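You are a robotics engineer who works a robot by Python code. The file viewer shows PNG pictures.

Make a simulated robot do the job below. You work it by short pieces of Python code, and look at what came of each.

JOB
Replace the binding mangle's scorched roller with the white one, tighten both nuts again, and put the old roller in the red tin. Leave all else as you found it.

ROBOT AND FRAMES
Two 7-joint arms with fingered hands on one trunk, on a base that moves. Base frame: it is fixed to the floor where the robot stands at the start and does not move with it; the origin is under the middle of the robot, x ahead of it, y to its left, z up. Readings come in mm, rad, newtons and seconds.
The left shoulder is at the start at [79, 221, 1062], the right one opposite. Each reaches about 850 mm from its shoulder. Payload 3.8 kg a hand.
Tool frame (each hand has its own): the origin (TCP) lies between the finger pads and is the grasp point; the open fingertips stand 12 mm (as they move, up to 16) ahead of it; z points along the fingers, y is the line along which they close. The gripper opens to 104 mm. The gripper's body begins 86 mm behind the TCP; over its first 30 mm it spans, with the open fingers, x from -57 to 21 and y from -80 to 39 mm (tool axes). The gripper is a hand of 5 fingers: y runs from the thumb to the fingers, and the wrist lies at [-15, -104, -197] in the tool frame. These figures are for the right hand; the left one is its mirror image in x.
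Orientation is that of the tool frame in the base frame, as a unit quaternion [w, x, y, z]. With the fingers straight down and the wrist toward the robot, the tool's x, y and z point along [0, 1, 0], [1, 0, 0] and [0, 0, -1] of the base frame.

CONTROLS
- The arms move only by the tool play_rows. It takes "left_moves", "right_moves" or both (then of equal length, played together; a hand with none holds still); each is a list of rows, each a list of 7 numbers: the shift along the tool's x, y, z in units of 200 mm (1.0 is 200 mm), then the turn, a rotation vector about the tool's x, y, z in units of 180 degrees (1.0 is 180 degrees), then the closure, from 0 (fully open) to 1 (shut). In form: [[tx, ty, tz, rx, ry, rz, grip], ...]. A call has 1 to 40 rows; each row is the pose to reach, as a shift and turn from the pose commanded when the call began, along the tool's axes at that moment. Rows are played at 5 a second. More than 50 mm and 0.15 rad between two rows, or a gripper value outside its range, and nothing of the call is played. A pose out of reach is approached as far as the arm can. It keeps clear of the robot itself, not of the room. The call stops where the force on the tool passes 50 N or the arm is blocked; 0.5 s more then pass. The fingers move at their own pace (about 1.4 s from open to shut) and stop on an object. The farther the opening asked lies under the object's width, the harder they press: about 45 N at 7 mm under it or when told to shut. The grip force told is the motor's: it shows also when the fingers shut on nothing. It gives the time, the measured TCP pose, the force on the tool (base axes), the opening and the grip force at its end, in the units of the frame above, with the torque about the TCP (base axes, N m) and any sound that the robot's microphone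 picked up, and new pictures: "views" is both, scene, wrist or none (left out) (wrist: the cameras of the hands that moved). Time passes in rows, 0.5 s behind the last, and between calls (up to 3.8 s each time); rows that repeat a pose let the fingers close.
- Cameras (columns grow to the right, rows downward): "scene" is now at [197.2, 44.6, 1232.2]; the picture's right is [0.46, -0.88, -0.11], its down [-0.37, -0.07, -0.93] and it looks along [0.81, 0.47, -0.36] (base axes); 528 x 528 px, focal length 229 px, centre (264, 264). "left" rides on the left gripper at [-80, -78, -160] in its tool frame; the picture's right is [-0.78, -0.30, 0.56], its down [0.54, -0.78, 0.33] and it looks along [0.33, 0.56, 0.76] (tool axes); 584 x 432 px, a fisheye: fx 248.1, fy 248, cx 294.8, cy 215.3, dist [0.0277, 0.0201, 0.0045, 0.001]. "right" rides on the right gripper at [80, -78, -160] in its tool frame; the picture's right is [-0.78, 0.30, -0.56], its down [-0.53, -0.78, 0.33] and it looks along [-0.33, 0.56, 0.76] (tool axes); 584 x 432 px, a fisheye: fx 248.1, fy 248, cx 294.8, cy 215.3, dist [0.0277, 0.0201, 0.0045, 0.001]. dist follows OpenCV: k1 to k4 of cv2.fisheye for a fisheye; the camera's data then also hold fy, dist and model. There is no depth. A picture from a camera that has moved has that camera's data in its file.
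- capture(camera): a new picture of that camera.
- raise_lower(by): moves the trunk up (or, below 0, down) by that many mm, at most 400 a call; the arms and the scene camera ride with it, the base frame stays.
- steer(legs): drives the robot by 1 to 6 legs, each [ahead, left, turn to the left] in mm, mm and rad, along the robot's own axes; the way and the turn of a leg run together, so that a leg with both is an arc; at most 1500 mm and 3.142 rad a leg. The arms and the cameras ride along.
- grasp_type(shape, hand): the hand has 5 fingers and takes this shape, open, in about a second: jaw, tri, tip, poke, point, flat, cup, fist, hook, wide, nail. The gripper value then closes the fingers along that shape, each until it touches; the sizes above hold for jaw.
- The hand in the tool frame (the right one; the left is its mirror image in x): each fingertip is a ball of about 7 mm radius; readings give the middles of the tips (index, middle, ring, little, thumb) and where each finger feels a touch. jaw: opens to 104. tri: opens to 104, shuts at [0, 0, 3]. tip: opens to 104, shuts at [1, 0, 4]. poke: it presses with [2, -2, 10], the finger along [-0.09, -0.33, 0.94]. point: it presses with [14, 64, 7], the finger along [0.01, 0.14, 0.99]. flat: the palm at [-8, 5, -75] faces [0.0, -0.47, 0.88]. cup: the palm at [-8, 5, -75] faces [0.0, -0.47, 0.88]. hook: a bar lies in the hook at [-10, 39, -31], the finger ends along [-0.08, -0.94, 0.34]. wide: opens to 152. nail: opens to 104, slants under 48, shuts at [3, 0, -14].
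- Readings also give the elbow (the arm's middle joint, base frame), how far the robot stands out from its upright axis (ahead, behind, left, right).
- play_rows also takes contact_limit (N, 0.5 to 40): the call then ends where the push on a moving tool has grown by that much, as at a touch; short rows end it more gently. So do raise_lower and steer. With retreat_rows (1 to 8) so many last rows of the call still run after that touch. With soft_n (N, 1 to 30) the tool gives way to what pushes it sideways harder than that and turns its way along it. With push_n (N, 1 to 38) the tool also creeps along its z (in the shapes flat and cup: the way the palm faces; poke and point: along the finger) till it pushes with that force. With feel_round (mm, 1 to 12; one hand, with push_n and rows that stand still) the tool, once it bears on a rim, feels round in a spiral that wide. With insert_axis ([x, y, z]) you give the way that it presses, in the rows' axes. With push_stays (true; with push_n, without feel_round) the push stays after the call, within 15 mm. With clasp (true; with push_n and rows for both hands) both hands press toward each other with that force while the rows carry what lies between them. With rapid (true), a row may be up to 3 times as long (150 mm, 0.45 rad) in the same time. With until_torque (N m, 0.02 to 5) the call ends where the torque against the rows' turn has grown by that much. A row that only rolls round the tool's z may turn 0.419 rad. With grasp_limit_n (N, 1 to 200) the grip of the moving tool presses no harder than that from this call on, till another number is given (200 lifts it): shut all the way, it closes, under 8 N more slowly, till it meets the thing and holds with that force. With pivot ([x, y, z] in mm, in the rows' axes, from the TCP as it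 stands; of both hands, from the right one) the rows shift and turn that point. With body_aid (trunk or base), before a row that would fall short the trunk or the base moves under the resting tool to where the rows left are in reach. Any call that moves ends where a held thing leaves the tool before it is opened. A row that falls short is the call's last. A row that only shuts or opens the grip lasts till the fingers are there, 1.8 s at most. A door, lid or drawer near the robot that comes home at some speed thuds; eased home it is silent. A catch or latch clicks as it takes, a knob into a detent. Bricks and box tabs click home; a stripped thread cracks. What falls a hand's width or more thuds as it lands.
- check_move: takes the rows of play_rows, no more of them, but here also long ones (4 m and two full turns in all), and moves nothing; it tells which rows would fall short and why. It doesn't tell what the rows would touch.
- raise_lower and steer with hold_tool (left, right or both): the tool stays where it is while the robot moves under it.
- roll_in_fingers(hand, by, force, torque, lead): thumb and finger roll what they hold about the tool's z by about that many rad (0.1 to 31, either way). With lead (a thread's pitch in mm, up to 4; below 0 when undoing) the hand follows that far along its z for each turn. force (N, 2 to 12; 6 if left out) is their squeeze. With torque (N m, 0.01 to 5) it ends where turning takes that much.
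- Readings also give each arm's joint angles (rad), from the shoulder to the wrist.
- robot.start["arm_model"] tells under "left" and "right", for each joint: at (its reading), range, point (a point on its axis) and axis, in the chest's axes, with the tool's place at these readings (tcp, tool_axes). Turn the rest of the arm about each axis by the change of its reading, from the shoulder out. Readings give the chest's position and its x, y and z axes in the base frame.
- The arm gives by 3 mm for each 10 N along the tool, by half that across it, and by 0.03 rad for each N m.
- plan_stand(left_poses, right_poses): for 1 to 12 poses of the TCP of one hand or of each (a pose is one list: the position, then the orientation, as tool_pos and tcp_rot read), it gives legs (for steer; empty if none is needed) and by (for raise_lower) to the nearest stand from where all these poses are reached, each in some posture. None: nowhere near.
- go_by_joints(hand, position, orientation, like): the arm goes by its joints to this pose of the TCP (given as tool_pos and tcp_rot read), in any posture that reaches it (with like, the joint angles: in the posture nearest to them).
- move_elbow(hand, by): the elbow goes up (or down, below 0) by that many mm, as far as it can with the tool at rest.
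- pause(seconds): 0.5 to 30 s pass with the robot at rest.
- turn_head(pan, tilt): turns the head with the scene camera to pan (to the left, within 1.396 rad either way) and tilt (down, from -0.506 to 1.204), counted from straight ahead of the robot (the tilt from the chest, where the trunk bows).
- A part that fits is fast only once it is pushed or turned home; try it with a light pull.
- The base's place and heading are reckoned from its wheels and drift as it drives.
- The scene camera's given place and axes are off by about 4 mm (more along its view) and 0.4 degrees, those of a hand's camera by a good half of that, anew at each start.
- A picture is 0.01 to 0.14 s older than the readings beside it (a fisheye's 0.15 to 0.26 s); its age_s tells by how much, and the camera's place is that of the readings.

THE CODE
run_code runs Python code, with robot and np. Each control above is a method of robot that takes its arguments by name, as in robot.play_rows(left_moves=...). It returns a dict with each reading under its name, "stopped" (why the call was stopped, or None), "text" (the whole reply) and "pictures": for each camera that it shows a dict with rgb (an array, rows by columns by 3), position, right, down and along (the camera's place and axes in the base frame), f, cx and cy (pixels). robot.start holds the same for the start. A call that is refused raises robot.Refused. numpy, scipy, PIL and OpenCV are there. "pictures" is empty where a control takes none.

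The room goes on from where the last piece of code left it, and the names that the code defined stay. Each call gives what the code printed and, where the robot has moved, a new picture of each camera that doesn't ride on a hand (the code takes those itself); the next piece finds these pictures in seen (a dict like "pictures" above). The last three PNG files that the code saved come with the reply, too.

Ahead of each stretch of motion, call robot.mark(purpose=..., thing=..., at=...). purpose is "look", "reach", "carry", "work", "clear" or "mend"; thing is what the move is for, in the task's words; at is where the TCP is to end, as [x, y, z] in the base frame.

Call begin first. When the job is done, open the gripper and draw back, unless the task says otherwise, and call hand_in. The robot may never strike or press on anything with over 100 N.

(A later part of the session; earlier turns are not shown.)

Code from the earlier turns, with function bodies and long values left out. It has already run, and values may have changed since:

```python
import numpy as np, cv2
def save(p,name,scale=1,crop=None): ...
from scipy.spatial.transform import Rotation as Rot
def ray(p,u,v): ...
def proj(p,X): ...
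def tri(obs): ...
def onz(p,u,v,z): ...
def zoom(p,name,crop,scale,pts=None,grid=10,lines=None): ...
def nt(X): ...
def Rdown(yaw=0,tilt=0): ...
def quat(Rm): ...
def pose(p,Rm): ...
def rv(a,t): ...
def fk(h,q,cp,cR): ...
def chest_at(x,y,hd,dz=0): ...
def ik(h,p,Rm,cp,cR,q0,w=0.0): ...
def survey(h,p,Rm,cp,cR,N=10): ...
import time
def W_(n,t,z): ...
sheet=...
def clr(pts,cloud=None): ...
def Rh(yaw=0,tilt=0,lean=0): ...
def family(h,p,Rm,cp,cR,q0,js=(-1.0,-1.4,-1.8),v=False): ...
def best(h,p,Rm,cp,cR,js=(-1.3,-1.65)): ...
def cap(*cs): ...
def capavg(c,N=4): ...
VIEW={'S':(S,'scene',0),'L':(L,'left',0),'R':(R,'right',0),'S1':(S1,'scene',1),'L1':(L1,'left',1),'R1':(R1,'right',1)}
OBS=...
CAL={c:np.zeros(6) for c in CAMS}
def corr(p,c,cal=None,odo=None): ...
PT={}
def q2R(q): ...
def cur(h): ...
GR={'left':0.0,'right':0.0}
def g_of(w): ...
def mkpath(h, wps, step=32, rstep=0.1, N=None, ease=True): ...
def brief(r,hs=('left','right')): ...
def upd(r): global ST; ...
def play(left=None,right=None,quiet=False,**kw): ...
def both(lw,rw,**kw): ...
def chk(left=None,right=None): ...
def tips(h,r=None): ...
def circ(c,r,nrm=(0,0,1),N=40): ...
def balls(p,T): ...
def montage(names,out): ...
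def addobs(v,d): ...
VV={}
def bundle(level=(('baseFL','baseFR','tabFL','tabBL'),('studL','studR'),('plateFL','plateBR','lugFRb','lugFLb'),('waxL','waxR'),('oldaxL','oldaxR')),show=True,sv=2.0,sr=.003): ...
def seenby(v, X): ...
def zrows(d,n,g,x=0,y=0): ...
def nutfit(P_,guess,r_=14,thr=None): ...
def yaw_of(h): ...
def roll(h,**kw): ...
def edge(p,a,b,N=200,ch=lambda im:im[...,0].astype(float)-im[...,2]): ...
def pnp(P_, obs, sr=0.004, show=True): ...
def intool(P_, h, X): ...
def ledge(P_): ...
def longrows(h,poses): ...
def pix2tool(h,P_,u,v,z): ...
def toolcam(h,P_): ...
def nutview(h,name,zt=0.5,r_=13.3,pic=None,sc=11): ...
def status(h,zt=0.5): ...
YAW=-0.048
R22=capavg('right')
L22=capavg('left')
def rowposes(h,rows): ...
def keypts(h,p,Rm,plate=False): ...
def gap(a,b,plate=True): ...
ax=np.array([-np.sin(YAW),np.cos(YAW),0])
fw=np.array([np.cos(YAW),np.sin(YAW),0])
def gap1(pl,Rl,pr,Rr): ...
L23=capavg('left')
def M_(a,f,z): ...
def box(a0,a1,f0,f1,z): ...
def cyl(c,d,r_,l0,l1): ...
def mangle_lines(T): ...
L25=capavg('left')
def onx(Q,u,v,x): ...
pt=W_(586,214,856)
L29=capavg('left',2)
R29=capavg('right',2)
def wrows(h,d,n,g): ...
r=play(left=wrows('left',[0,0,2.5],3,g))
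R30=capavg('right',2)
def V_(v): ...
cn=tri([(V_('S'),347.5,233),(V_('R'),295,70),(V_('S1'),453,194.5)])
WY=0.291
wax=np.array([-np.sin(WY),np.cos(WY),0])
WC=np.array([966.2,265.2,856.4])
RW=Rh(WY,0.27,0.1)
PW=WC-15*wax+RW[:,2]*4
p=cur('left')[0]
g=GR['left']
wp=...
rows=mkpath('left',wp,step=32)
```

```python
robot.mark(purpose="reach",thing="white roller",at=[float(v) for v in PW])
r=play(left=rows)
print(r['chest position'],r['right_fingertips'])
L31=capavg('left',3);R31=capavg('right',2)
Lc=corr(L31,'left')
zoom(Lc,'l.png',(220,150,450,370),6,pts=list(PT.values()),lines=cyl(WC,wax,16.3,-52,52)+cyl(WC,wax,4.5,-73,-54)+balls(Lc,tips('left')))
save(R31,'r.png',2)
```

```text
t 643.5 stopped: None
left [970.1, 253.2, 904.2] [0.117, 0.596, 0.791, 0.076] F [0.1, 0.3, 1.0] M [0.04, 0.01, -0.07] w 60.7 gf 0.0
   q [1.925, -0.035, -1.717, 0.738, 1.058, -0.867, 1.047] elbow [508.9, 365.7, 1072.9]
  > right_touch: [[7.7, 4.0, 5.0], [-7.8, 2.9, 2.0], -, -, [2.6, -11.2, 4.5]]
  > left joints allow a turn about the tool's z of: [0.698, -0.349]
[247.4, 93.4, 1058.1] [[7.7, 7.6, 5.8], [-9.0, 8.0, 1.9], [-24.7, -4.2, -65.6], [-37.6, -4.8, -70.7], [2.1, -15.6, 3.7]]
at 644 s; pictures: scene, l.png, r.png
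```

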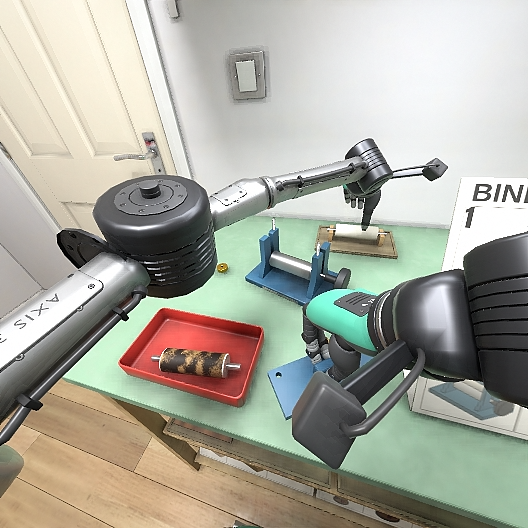

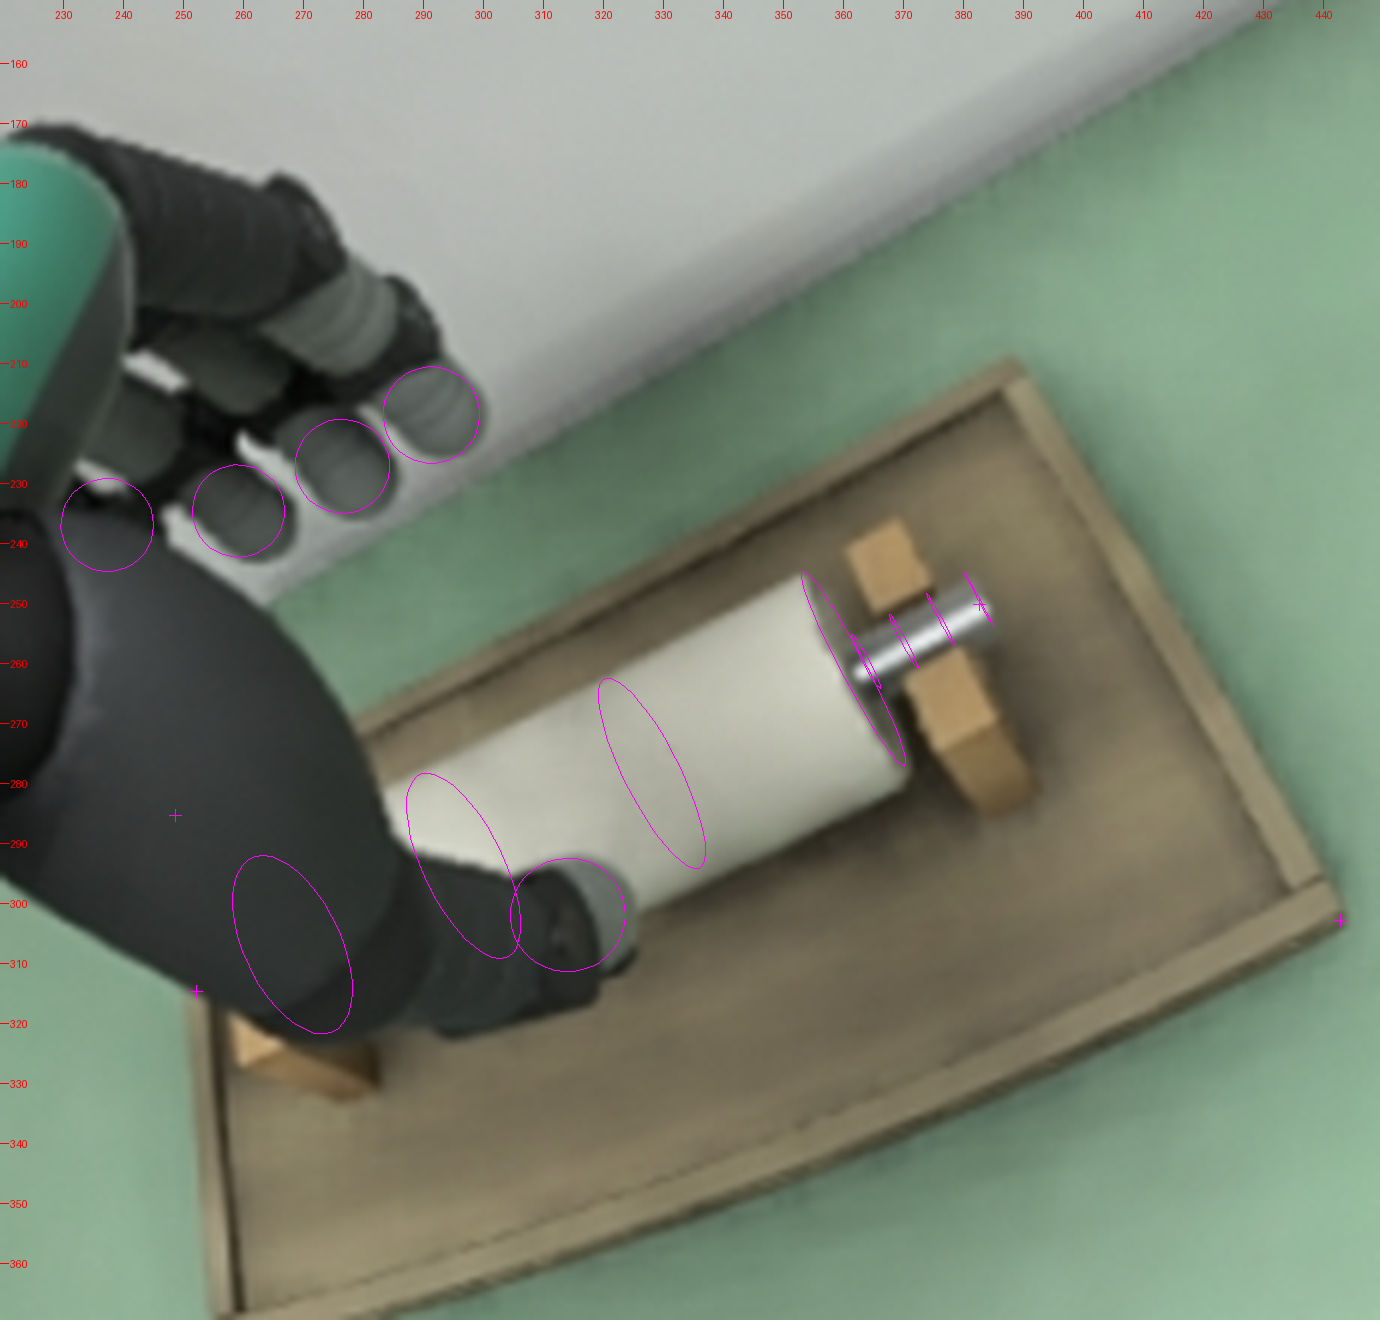

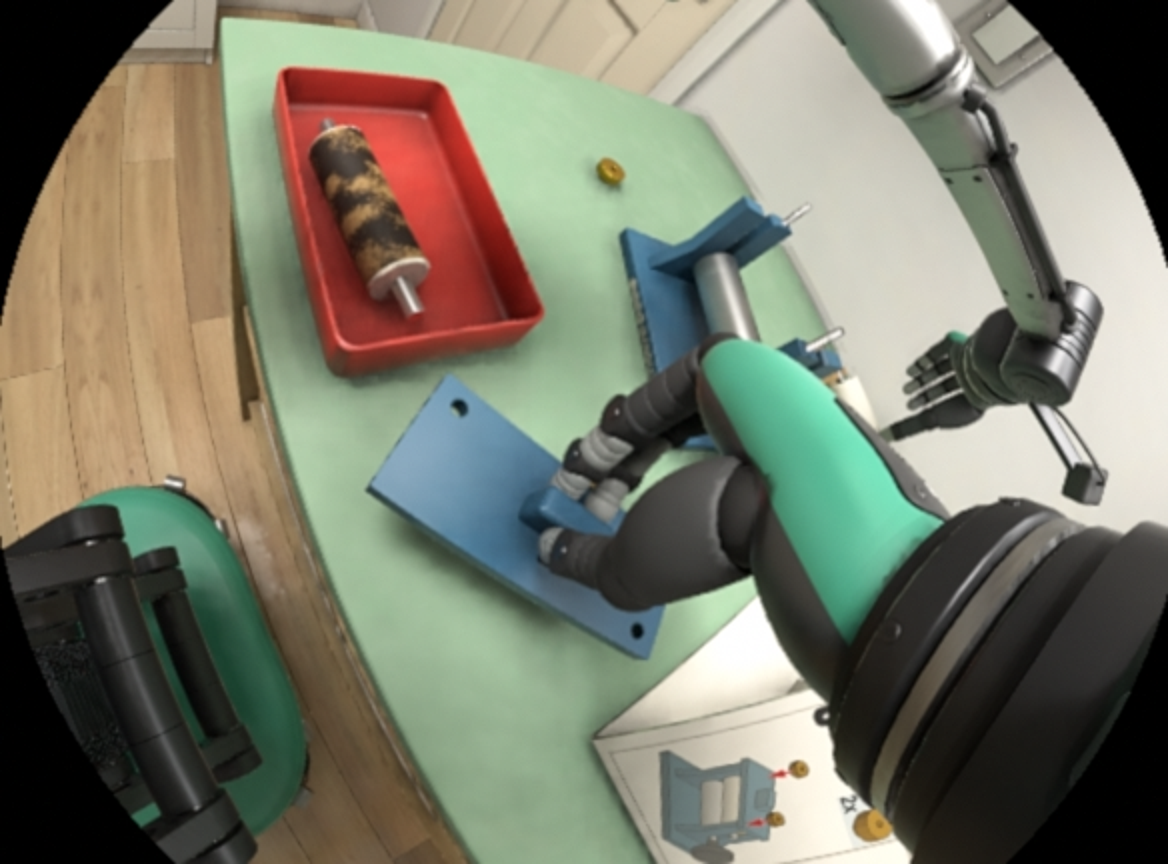

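```python
WC2=WC-1.2*np.array([np.cos(WY),np.sin(WY),0])
ct=intool(Lc,'left',WC2);at=intool(Lc,'left',WC2+50*wax)-ct;print(ct.round(1),(at/50).round(3))
p,Rm=cur('left')
want=np.array([15,-0.7,-3.5])
tgt=p+Rm@(ct-want);print(tgt.round(1))
rows=mkpath('left',[(tgt+[0,0,28],None,g_of(60)),(tgt+[0,0,12],None,g_of(56))],step=18)
r=play(left=rows,quiet=True)
r=play(left=wrows('left',[0,0,-12],3,g_of(56)),contact_limit=4)
if not r['stopped']:
    r=play(left=[[0,0,0,0,0,0,1.0]]*3,grasp_limit_n=25)
print(r['left_fingertips'])
L32=capavg('left',2)
Q=toolcam('left',L32);ad=at/50
zoom(Q,'l.png',(220,150,450,370),6,lines=cyl(want,ad,17,-52,52)+cyl(want,ad,4.5,-73,-54))
```

```text
[ 17.1 -13.4  42.5] [ 0.995 -0.001 -0.099]
[970.4 250.8 856.4]
t 645.9 stopped: None
left [969.3, 249.1, 854.4] [0.117, 0.597, 0.79, 0.076] F [0.9, -0.1, 0.0] M [0.0, 0.03, -0.01] w 55.8 gf 0.1
   q [1.831, -0.049, -1.695, 0.723, 0.942, -0.829, 1.094] elbow [511.2, 360.9, 1043.9]
  > right_touch: [[8.6, 3.7, 4.5], [-8.3, 3.0, 1.8], -, -, [1.9, -11.5, 4.1]]
  > left joints allow a turn about the tool's z of: [0.524, -0.349]
t 647.8 stopped: None
left [969.2, 248.9, 854.1] [0.116, 0.598, 0.79, 0.076] F [0.7, 0.7, 0.0] M [0.06, 0.01, -0.08] w 27.6 gf 25.0
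   q [1.831, -0.049, -1.695, 0.724, 0.942, -0.829, 1.093] elbow [508.3, 359.3, 1041.2]
  > left_mean force: [0.39, 0.18, 0.1]
  > left_touch: [[-5.7, 17.0, 3.0], [11.2, 17.1, 3.5], [28.2, 16.7, 0.1], [42.7, 14.4, -11.6], [-1.1, -18.1, 3.6]]
  > right_mean force: [-0.1, 0.05, -2.7]
  > right_touch: [[8.1, 4.0, 4.9], [-7.8, 3.2, 1.8], -, -, [2.0, -10.8, 4.1]]
  > left joints allow a turn about the tool's z of: [0.524, -0.349]
[[-6.0, 22.5, 4.0], [11.2, 20.3, 4.3], [27.9, 20.0, 1.3], [43.2, 19.6, -11.1], [-1.5, -22.8, 2.6]]
at 648 s; pictures: scene, l.png
```

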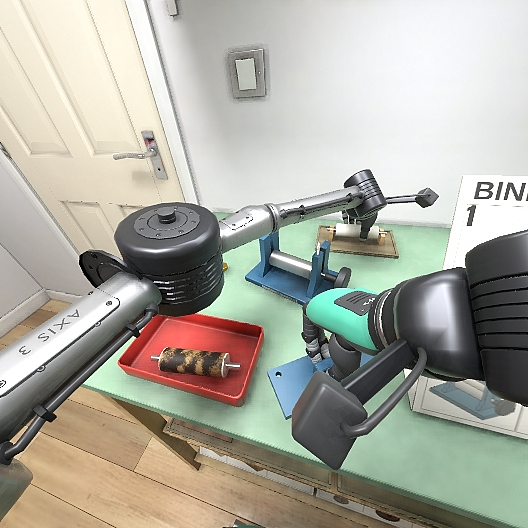

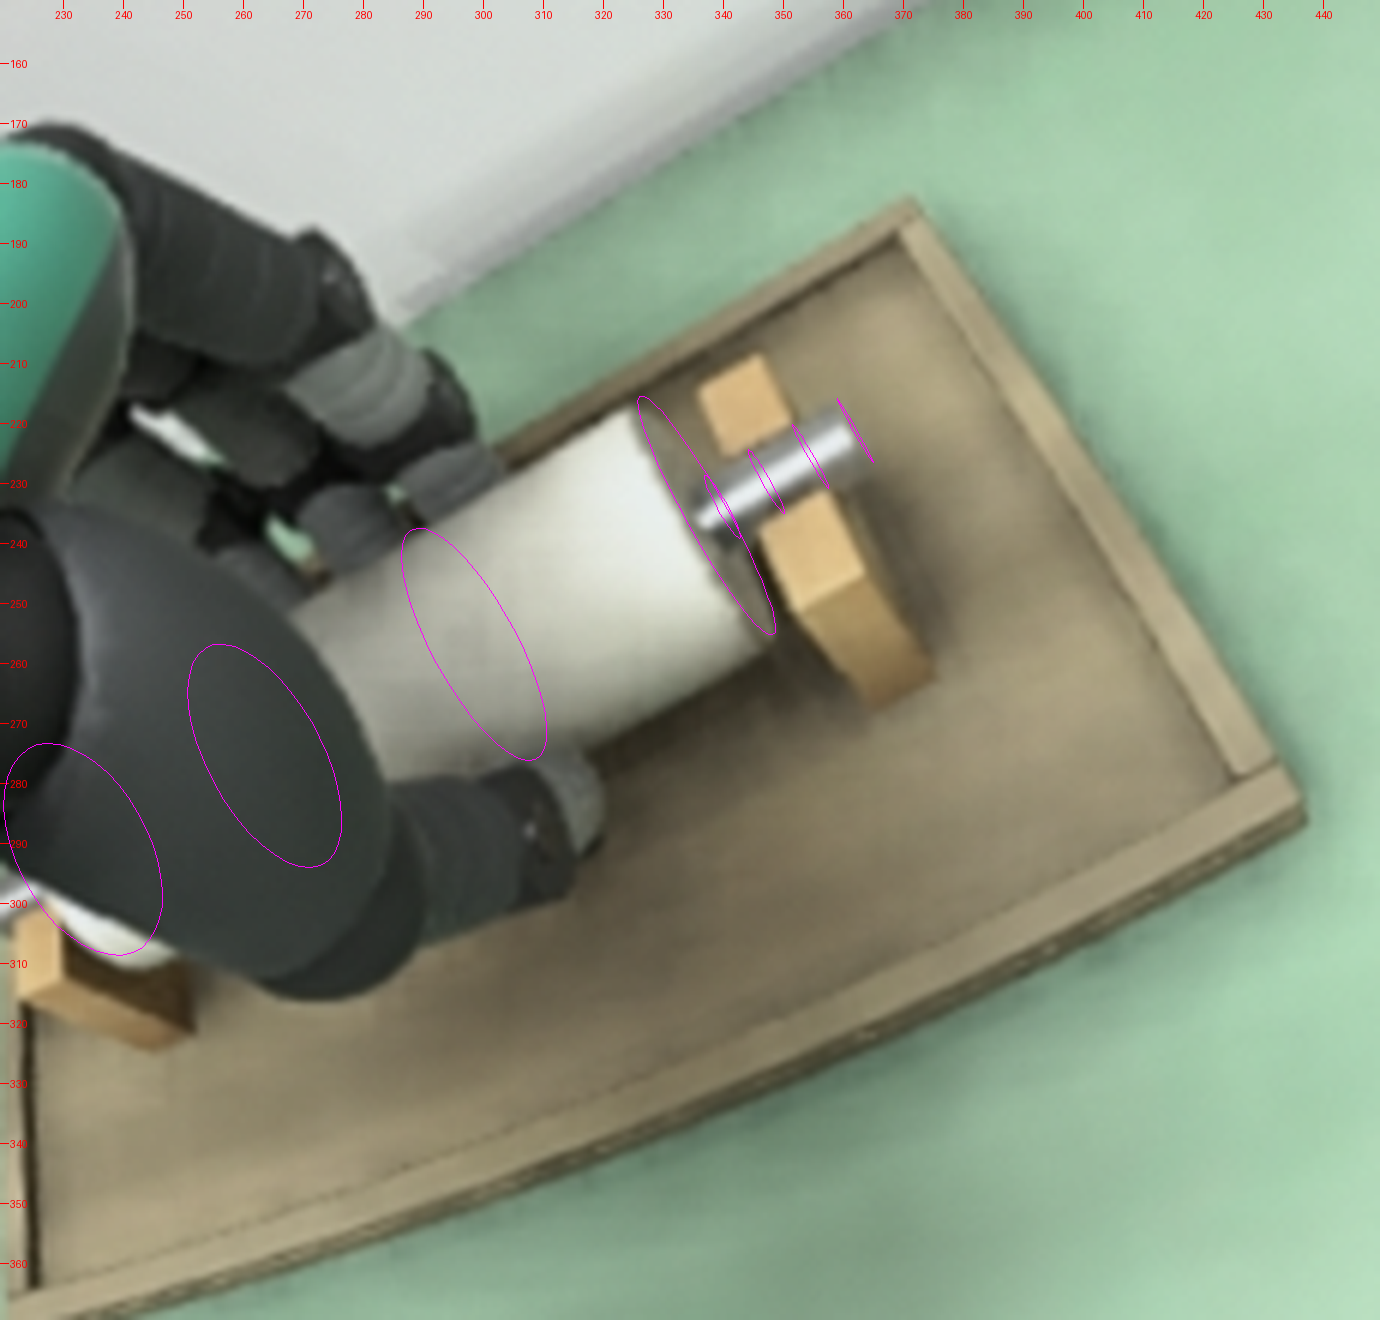

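```python
robot.mark(purpose="mend",thing="white roller",at=[970,250,850])
g=g_of(42)
r=play(left=[[0,0,0,0,0,0,g],[0,0,2/200,0,0,0,g],[0.8/200,0,4.5/200,0,0,0,g]],contact_limit=4,quiet=True)
print(r['stopped'],r['left_tool_pos'])
r=play(left=[[0,0,0,0,0,0,1.0]]*2,grasp_limit_n=25)
print(r['left_fingertips'])
L32=capavg('left',2)
Q=toolcam('left',L32)
zoom(Q,'l.png',(220,150,450,370),6,lines=cyl(want,ad,17,-52,52)+cyl(want,ad,4.5,-73,-54))
```

```text
None [970.7, 251.0, 850.4]
t 651.1 stopped: None
left [970.8, 251.3, 850.2] [0.116, 0.597, 0.79, 0.075] F [-1.2, 0.3, 0.0] M [0.04, 0.03, -0.01] w 22.9 gf 24.8
   q [1.822, -0.052, -1.695, 0.71, 0.941, -0.82, 1.089] elbow [505.9, 360.1, 1041.5]
  > left_mean force: [0.23, 0.12, -0.07]
  > left_touch: [[-7.1, 15.7, 2.0], [9.7, 14.3, 1.7], [27.7, 14.1, -2.4], [41.8, 13.2, -11.6], [-1.7, -18.0, 0.2]]
  > right_mean force: [0.11, -0.14, -2.74]
  > right_touch: [[8.0, 3.9, 4.4], [-8.2, 3.0, 2.0], -, -, [1.6, -11.0, 3.8]]
  > left joints allow a turn about the tool's z of: [0.524, -0.349]
[[-6.5, 19.4, 4.3], [10.3, 17.7, 3.7], [26.9, 17.9, 1.0], [41.8, 18.0, -12.2], [-2.5, -21.4, 2.9]]
at 651 s; pictures: scene, l.png
```

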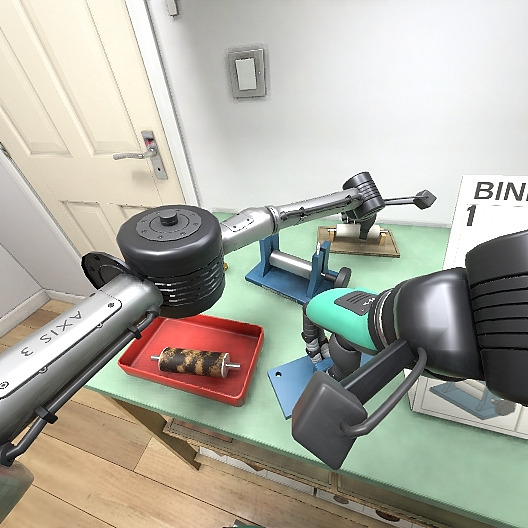

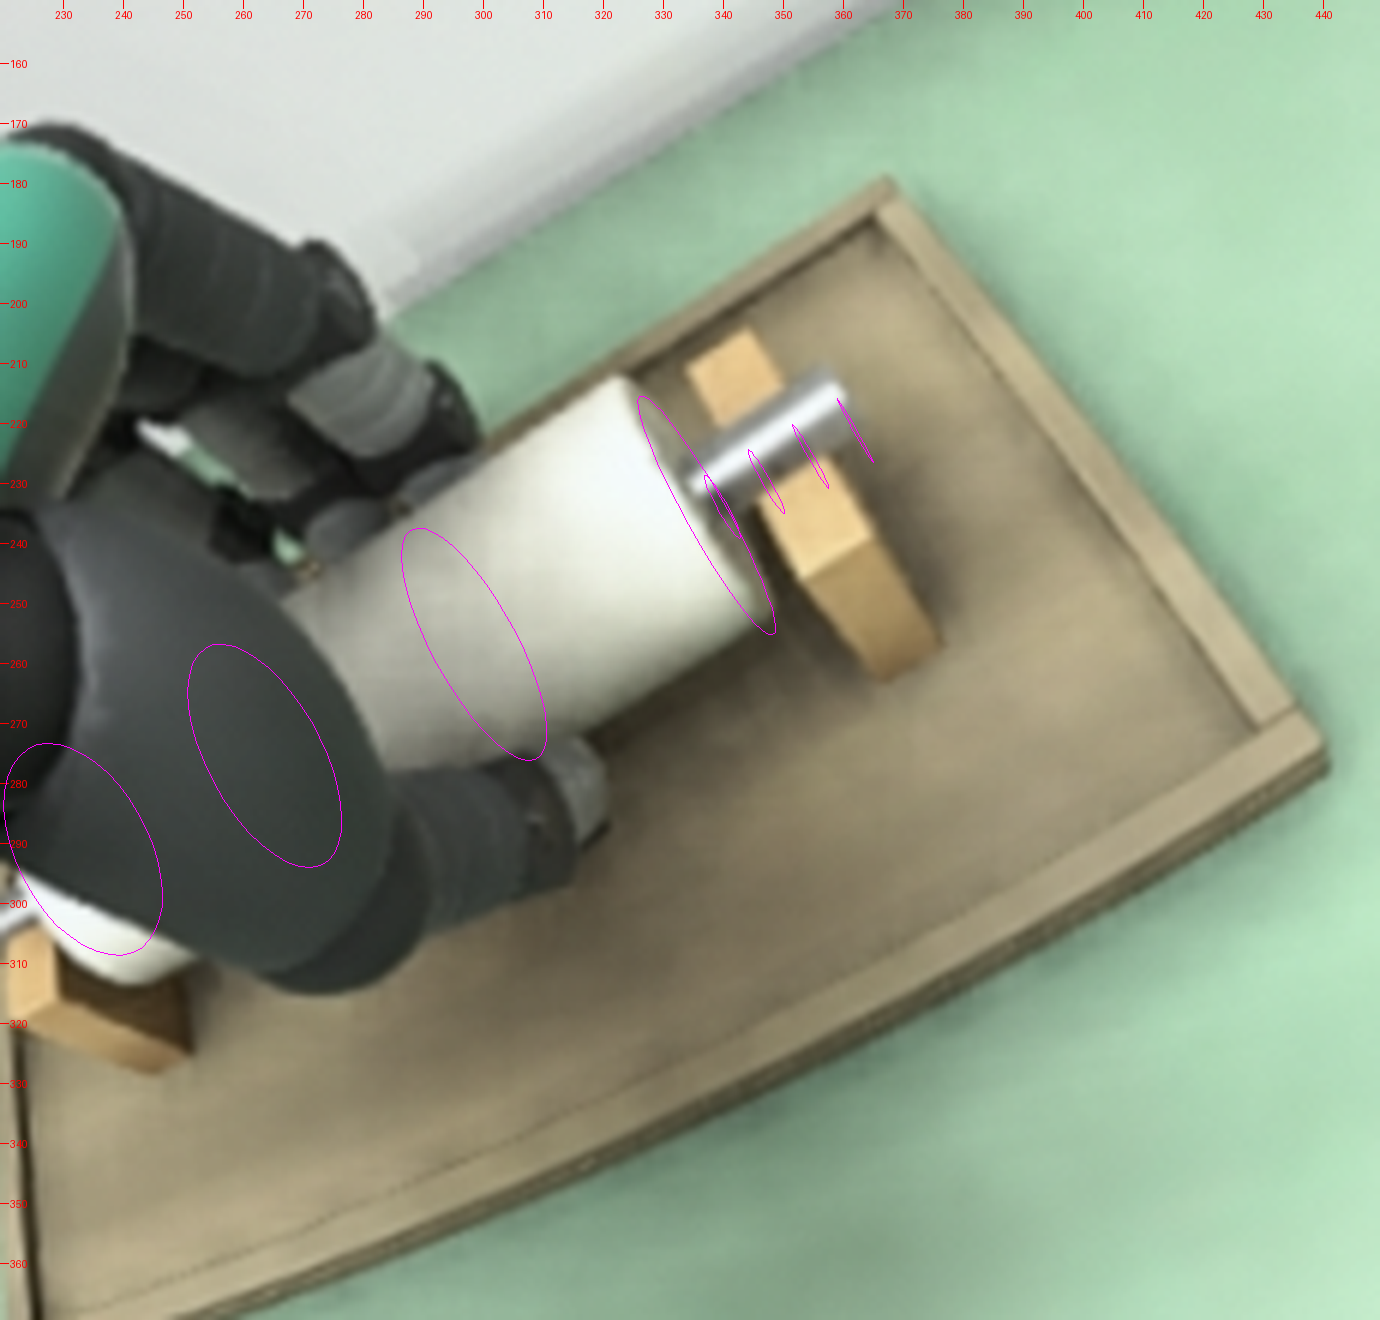

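```python
robot.mark(purpose="carry",thing="white roller",at=[752,327,975])
r=play(left=wrows('left',[-1,0,22],5,1.0),contact_limit=10)
print(r['left_fingertips'])
assert not r['stopped'] and r['left_gripper_force']>15
RI=Rh(YAW,0.05,0.1)
p=cur('left')[0]
PI=np.array([753.0,342.5,980])-RI@np.array([16,-1.5,-5])
wp=[(p+[-12,4,55],RW,1),([890,285,985],Rh(0.18,0.22,0.1),1),([790,318,992],Rh(0.0,0.1,0.1),1),(PI,RI,1)]
rows=mkpath('left',wp,step=24)
print(len(rows),min(gap(rows,None)),min([int(min(np.min(np.linalg.norm(sheet-x,axis=1))-r_ for x,r_ in keypts('left',*pp))) for pp in rowposes('left',rows)]))
r=play(left=rows)
print(r['left_fingertips'])
L33=capavg('left',3);R33=capavg('right',3);S33=capavg('scene',3)
zoom(L33,'l.png',(215,170,455,360),6)
zoom(R33,'r.png',(350,50,500,200),8)
zoom(S33,'s.png',(235,170,365,320),8)
```

```text
t 652.5 stopped: None
left [968.8, 250.0, 872.1] [0.117, 0.597, 0.79, 0.075] F [-1.0, -0.1, -1.7] M [-0.02, -0.01, -0.02] w 22.8 gf 24.9
   q [1.854, -0.031, -1.67, 0.75, 0.951, -0.86, 1.08] elbow [509.7, 364.6, 1049.2]
  > left_touch: [[-6.9, 15.5, 1.8], [10.2, 14.0, 2.1], [27.5, 13.3, -0.7], [41.5, 13.3, -11.9], [-2.1, -17.8, -0.6]]
  > right_touch: [[8.6, 3.9, 4.7], [-7.8, 2.9, 1.6], -, -, [2.4, -11.0, 4.4]]
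  > left joints allow a turn about the tool's z of: [0.524, -0.349]
[[-6.5, 19.4, 4.3], [10.3, 17.7, 3.7], [26.9, 17.9, 1.0], [41.8, 18.0, -12.2], [-2.5, -21.4, 2.9]]
18 94 52
t 656.5 stopped: None
left [752.3, 325.4, 978.2] [0.051, 0.724, 0.688, -0.018] F [0.0, 0.0, -2.6] M [-0.04, 0.02, 0.01] w 22.0 gf 25.4
   q [2.018, 0.766, -1.447, 1.77, 1.37, -1.19, 0.747] elbow [380.0, 557.5, 1088.7]
  > left_touch: [[-5.9, 16.9, 2.0], [10.0, 15.1, 1.8], [27.3, 13.5, -1.1], [41.8, 12.6, -11.8], [0.1, -18.9, 0.0]]
  > right_touch: [[9.8, 3.7, 4.9], [-8.8, 3.0, 1.7], -, -, [1.1, -11.4, 3.9]]
  > left joints allow a turn about the tool's z of: [2.094, -2.443]
[[-5.5, 20.1, 3.5], [11.6, 18.4, 4.4], [26.9, 17.9, 1.0], [41.8, 18.0, -12.2], [0.2, -21.7, 2.5]]
at 657 s; pictures: scene, l.png, r.png, s.png
```

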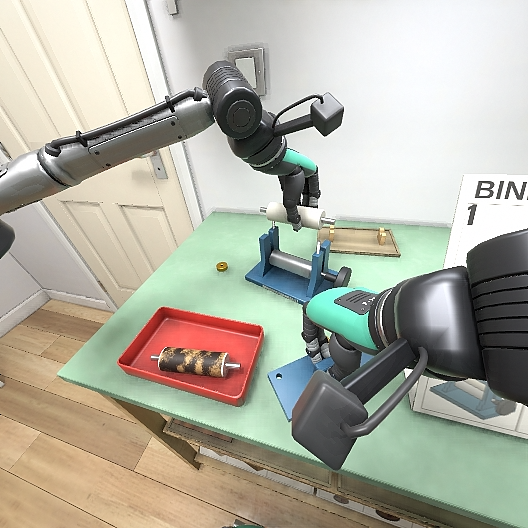

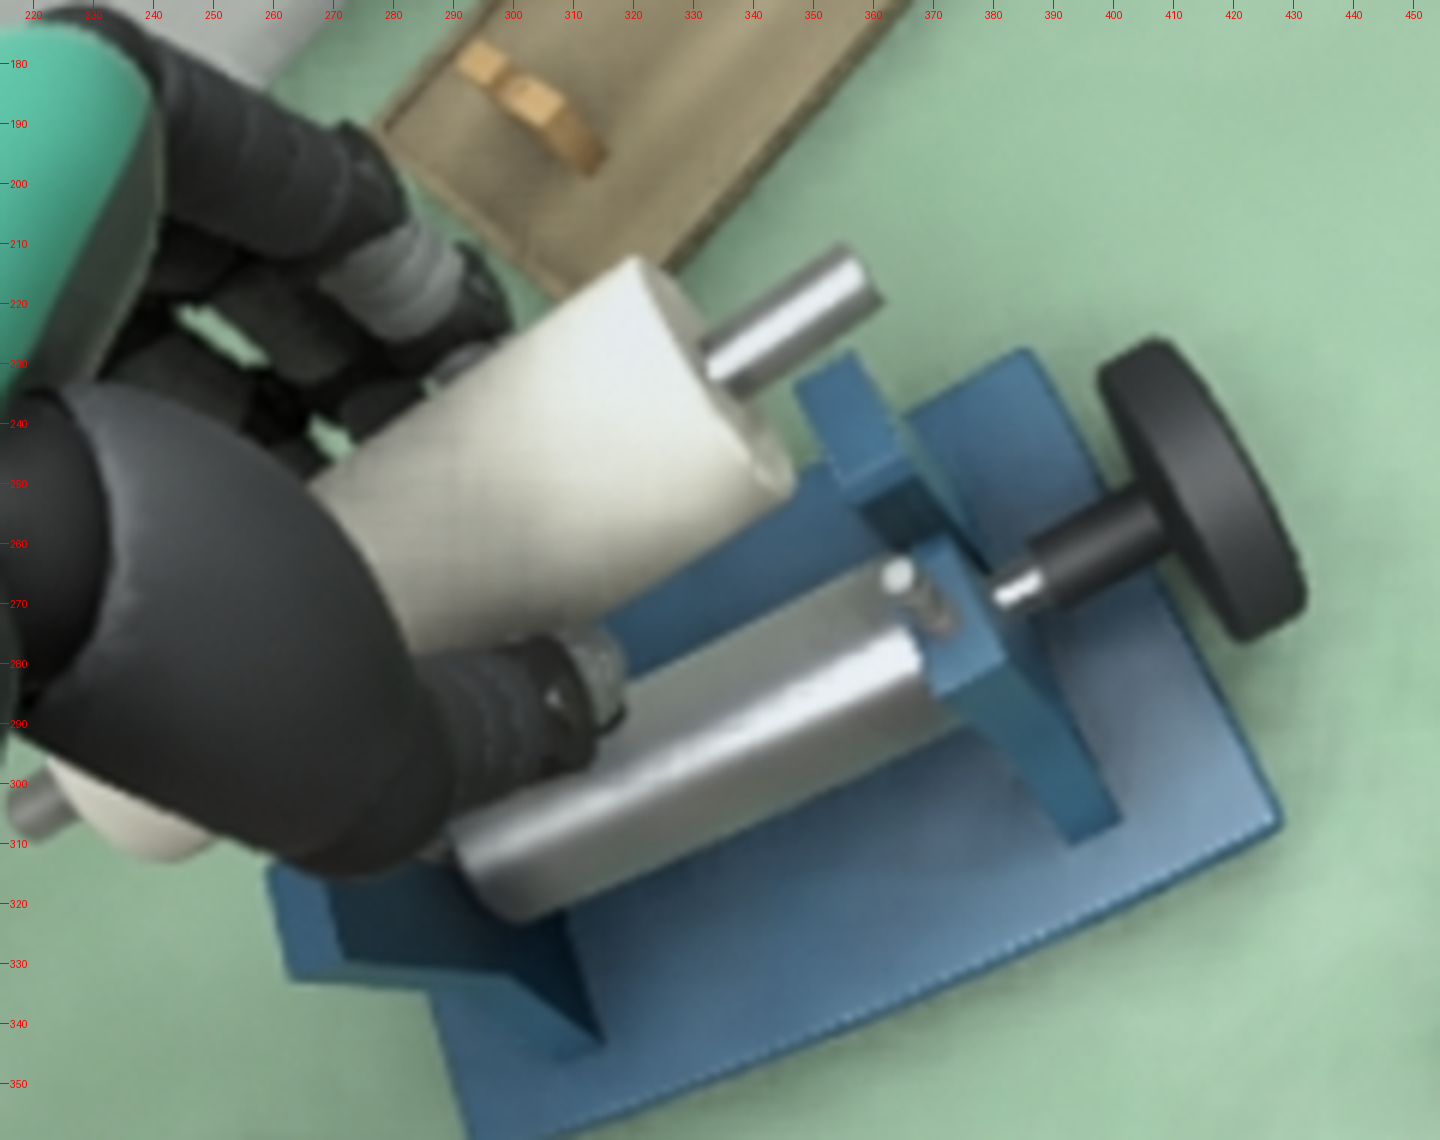

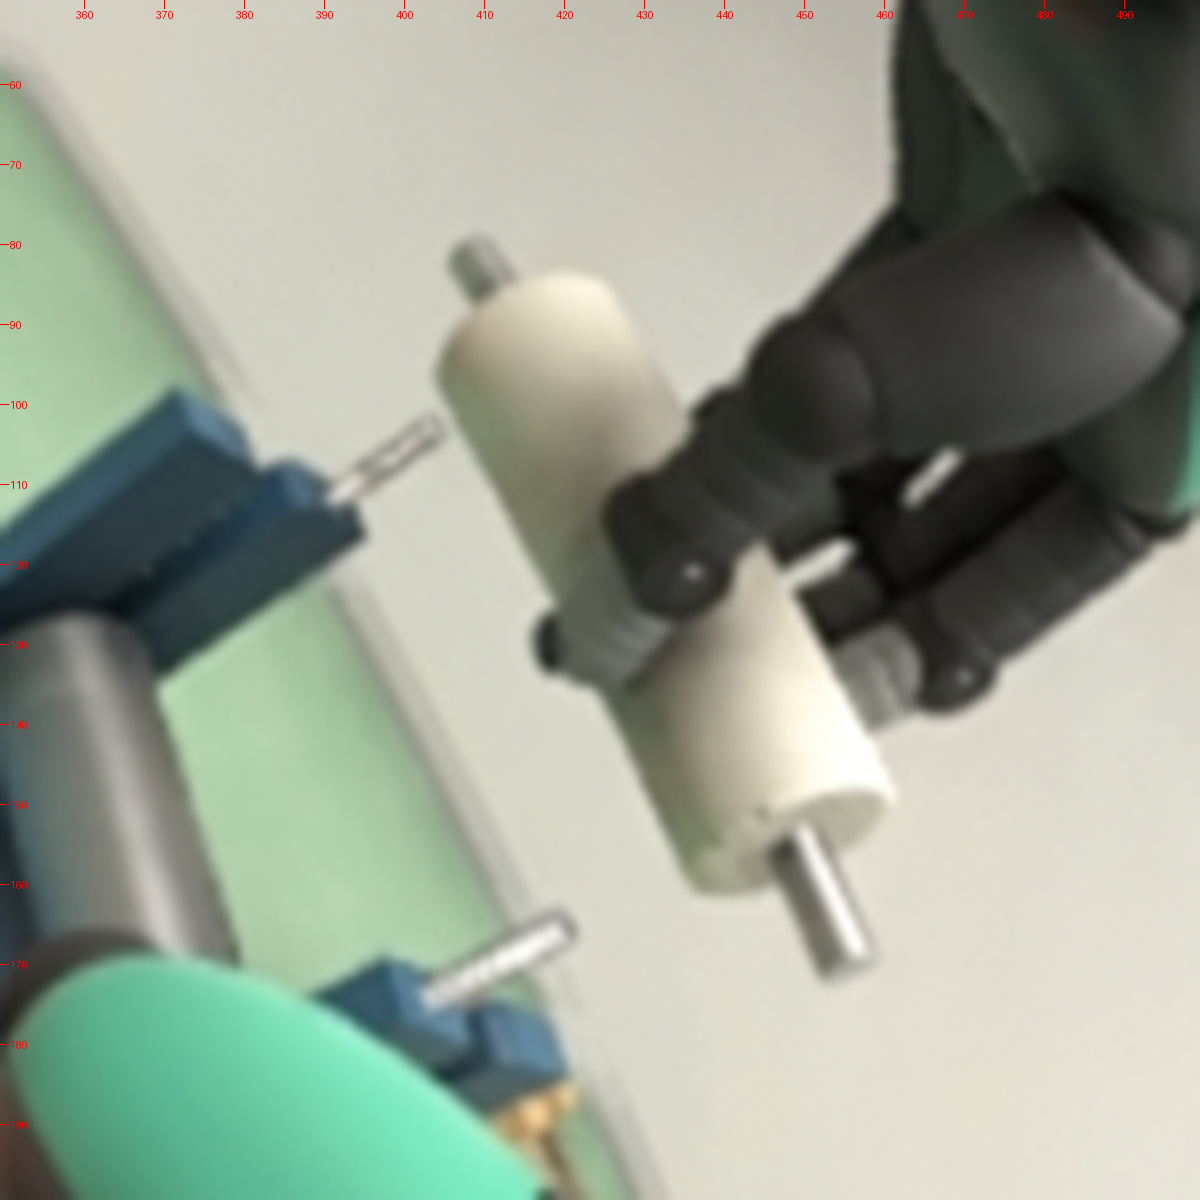

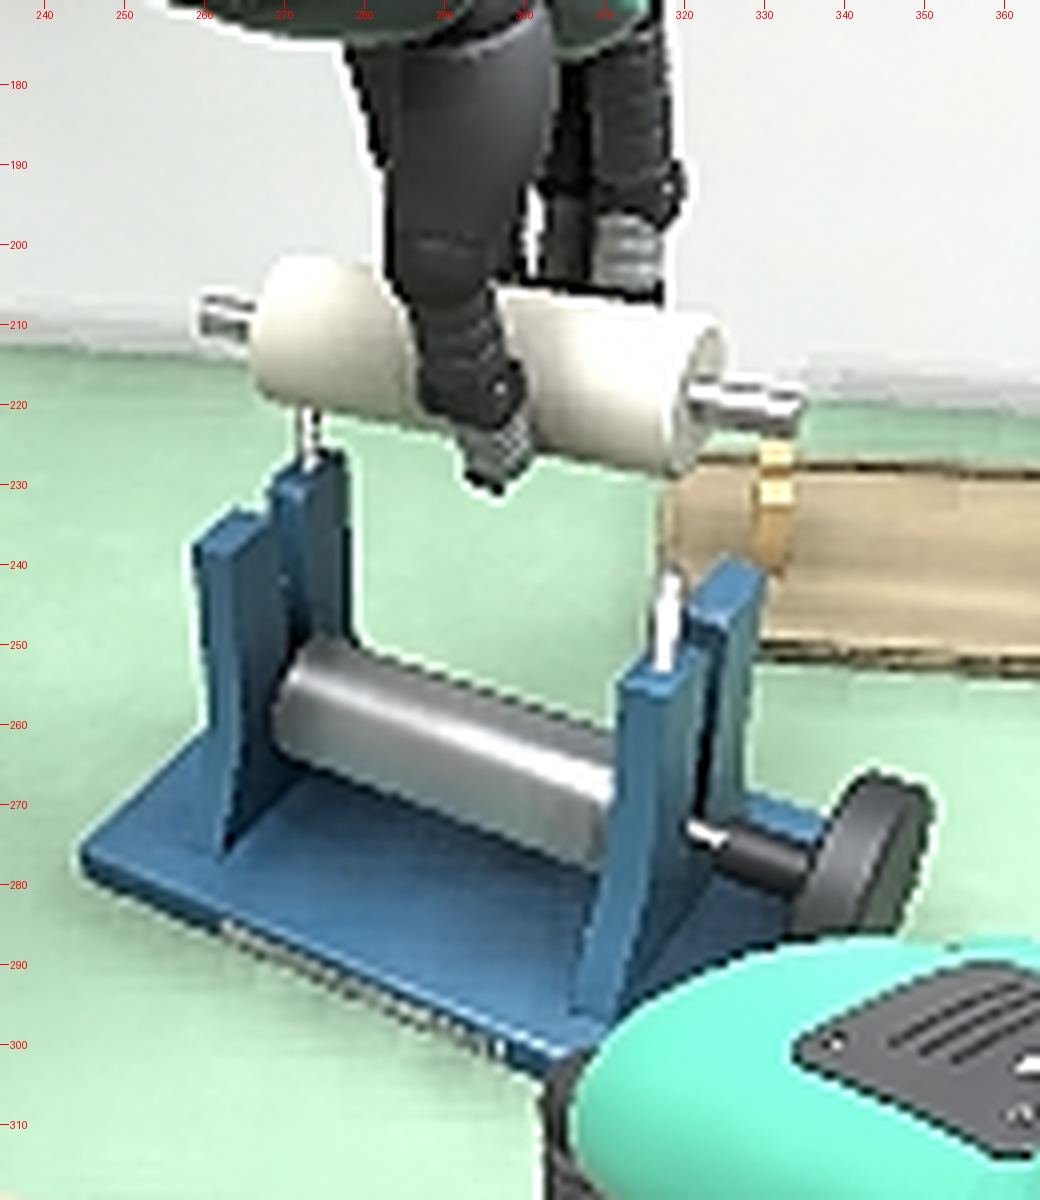

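```python
VIEW.update({'L23':(L23,'left',1),'L25':(L25,'left',1),'L33':(L33,'left',1),'L22':(L22,'left',1),'R33':(R33,'right',1),'S33':(S33,'scene',1),'R22':(R22,'right',1)})
addobs('L23',dict(fRBo=(362.5,218.2),fRBi=(352.6,224.3),fRFo=(389.7,270.5),fRFi=(379,276.5),studR=(370.3,258.3),bFRt=(439.7,290),bBRt=(393.5,211.3),bFLt=(310.5,350.7)))
addobs('L25',dict(fRBo=(342,198),fRBi=(330.3,205.5),fRFo=(374.5,259.5),fRFi=(361.3,267.3),studR=(347.7,243.5),fLFo=(244.3,326.5),fLFi=(253,322.5),bFRt=(437.8,286),bBRt=(383.5,196.3),bFLt=(290.3,354.5)))
addobs('L33',dict(fRBo=(356.7,227.7),fRBi=(346.5,233.3),fRFo=(381.7,279.7),fRFi=(371.3,285.7),studR=(364,265.5),fLFo=(262.3,332.7),fLFi=(272,329),bFRt=(428.5,306.5),bBRt=(385.8,227),tipR=(358.4,214.5),tipL=(220,304.5)))
addobs('L22',dict(fLFo=(427.3,71),fLFi=(438.5,62.3),baseFL=(440.5,190.5),bFLt=(440,184)))
addobs('R33',dict(studR=(419.8,165.3),studL=(403.7,102.7),fLFo=(372,97.5),fLFi=(373,103),fRFi=(397.5,169),tipR=(455.3,169.8),tipL=(409,81.5)))
addobs('S33',dict(studR=(318.3,241.5),baseFL=(244.5,278),fLFo=(258.5,237.3),fRFo=(316,255.5),fRFi=(311.5,254.2),tipR=(333.7,220.3),tipL=(259.8,208.7)))
addobs('R22',dict(fLFo=(184,265),fLFi=(194,271),fRFo=(298.5,321.3),fRFi=(289.5,317),bFRt=(268.5,346.5),waxL=(278.5,171)))
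OBS['waxL'].pop('R22')
t0=time.time()
bundle(level=(('baseFL','baseFR','tabFL','tabBL'),('studL','studR'),('plateFL','plateBR','lugFRb','lugFLb'),('waxL','waxR'),('oldaxL','oldaxR'),('fRBo','fRBi','fRFo','fRFi','fLFo','fLFi'),('bFRt','bBRt','bFLt')),show=False)
print(time.time()-t0,CAL)
C0=(PT['studL']+PT['studR'])/2
d=(PT['fLFo']+PT['fLFi'])/2-(PT['fRFo']+PT['fRFi'])/2;print('yaw frames',np.arctan2(-d[0],d[1]));d=PT['bFLt']-PT['bFRt'];print('yaw base',np.arctan2(-d[0],d[1]))
def inM(X): d=np.array(X)-C0;return np.array([d@ax,d@fw,X[2]]).round(1)
for n in ['studL','studR','fRBo','fRBi','fRFo','fRFi','fLFo','fLFi','bFRt','bBRt','bFLt','oldaxL','oldaxR','plateFL','plateBR','tipL','tipR']: print(n,inM(PT[n]),{v:float(np.linalg.norm(proj(V_(v),PT[n])-np.array(uv)).round(1)) for v,uv in OBS[n].items() if VIEW[v][2]==1})
print(np.linalg.norm(PT['tipL']-PT['tipR']))
```

```text
10.150302171707153 {'scene': array([ 8.65556932e-01, -1.49145759e+00,  1.10929685e+01, -5.89207041e-03,
       -4.31079482e-03, -3.13637019e-03]), 'left': array([ 1.37335863e+00,  1.61237034e+00, -3.19261699e+00,  4.29607718e-04,
        7.83682914e-04,  1.35573044e-03]), 'right': array([ 0.0550943 ,  2.35419565,  0.25916303, -0.00533121,  0.00359533,
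        0.00302961])}
yaw frames -0.047523199730281886
yaw base -0.05015751469676958
studL [ 60.   18.9 950.9] {'S1': 0.3, 'L1': 0.1, 'R1': 0.3, 'R3': 0.2, 'L3': 0.4, 'S3': 0.2, 'L11': 0.2, 'R11': 0.3, 'R4': 0.1, 'R33': 0.3}
studR [-60.  -18.9 950.8] {'S1': 0.2, 'L1': 0.3, 'R1': 0.3, 'R3': 0.1, 'S3': 0.2, 'L11': 0.2, 'R11': 0.3, 'R4': 0.1, 'L23': 0.2, 'L25': 0.1, 'L33': 0.1, 'R33': 0.2, 'S33': 0.7}
fRBo [-66.1  28.1 925.8] {'L23': 0.2, 'L25': 0.1, 'L33': 0.2}
fRBi [-54.6  28.3 925.8] {'L23': 0.3, 'L25': 0.2, 'L33': 0.1}
fRFo [-65.9 -29.4 926.1] {'L23': 0.2, 'L25': 0.4, 'L33': 0.2, 'S33': 1.5, 'R22': 0.8}
fRFi [-55.  -29.4 925.7] {'L23': 0.2, 'L25': 0.2, 'L33': 0.6, 'R33': 0.4, 'S33': 0.7, 'R22': 0.8}
fLFo [ 65.3 -29.5 925.8] {'L25': 0.2, 'L33': 0.6, 'L22': 0.3, 'R33': 0.3, 'S33': 0.2, 'R22': 0.5}
fLFi [ 54.  -29.5 925.6] {'L25': 0.3, 'L33': 0.7, 'L22': 0.3, 'R33': 0.9, 'R22': 0.7}
bFRt [-94.5 -59.3 831.1] {'L23': 0.2, 'L25': 0.4, 'L33': 0.6, 'R22': 0.5}
bBRt [-94.1  58.4 831.1] {'L23': 0.2, 'L25': 0.3, 'L33': 0.2}
bFLt [ 93.  -58.9 831.2] {'L23': 0.3, 'L25': 0.4, 'L22': 0.5}
oldaxL [7.300e+01 5.000e-01 9.017e+02] {'L1': 0.8, 'L3': 0.5}
oldaxR [-7.350e+01 -5.000e-01  9.017e+02] {'S1': 0.2}
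plateFL [ 71.4 -29.1 937.2] {'S1': 0.0, 'L1': 0.4, 'R1': 0.4, 'R3': 0.3, 'L3': 0.5, 'S3': 0.3, 'L11': 0.4, 'R11': 0.3, 'R4': 0.4}
plateBR [-71.3  27.8 937.1] {'S1': 0.7, 'L1': 0.5, 'R1': 0.2, 'R3': 0.4, 'L3': 0.7, 'S3': 0.6, 'L11': 0.7}
tipL [ 68.9  -5.3 979.4] {'L33': 0.5, 'R33': 0.9, 'S33': 1.9}
tipR [-76.3   5.1 984.9] {'L33': 0.2, 'R33': 0.1, 'S33': 0.5}
145.71172615872638
at 657 s; pictures: none, as the robot has not moved
```

```python
def align(h,view,A,B,Cw,dirw):
    # A,B: model-frame ends of held thing; returns hand pose (reading frame) that puts its middle at Cw and B->A along dirw
    p,Rm=cur(h);mid=(A+B)/2;d=(A-B)/np.linalg.norm(A-B)
    v=np.cross(d,dirw);dR=Rot.from_rotvec(v/np.linalg.norm(v)*np.arcsin(np.linalg.norm(v))).as_matrix()
    midr=seenby(view,mid)
    return midr+(Cw-mid)+dR@(p-midr),dR@Rm
Cw=M_(-0.3,-0.5,947)
pt,Rt=align('left','L33',PT['tipL'],PT['tipR'],Cw,ax);print(pt.round(1))
rows=mkpath('left',[(pt+[0,0,20],Rt,1),(pt,Rt,1)],step=10,rstep=0.03)
r=play(left=rows,contact_limit=4)
L34=capavg('left',3);R34=capavg('right',3);S34=capavg('scene',3)
zoom(L34,'l.png',(200,170,450,370),6)
zoom(R34,'r.png',(340,60,480,210),8)
```

```text
[751.1 328.9 942.6]
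t 658.9 stopped: None
left [751.8, 328.2, 939.8] [0.039, 0.747, 0.664, -0.006] F [0.0, 0.9, -1.3] M [-0.05, 0.0, -0.01] w 22.0 gf 25.1
   q [1.96, 0.787, -1.487, 1.794, 1.328, -1.119, 0.681] elbow [378.6, 561.8, 1081.0]
  > left_touch: [[-5.8, 16.4, 2.1], [9.4, 14.5, 1.1], [27.1, 14.6, -2.0], [42.1, 14.3, -11.5], [-0.3, -17.6, 0.5]]
  > right_touch: [[8.4, 3.6, 5.0], [-9.4, 2.8, 1.6], -, -, [1.9, -9.5, 4.3]]
  > left joints allow a turn about the tool's z of: [2.094, -2.618]
at 659 s; pictures: scene, l.png, r.png
```

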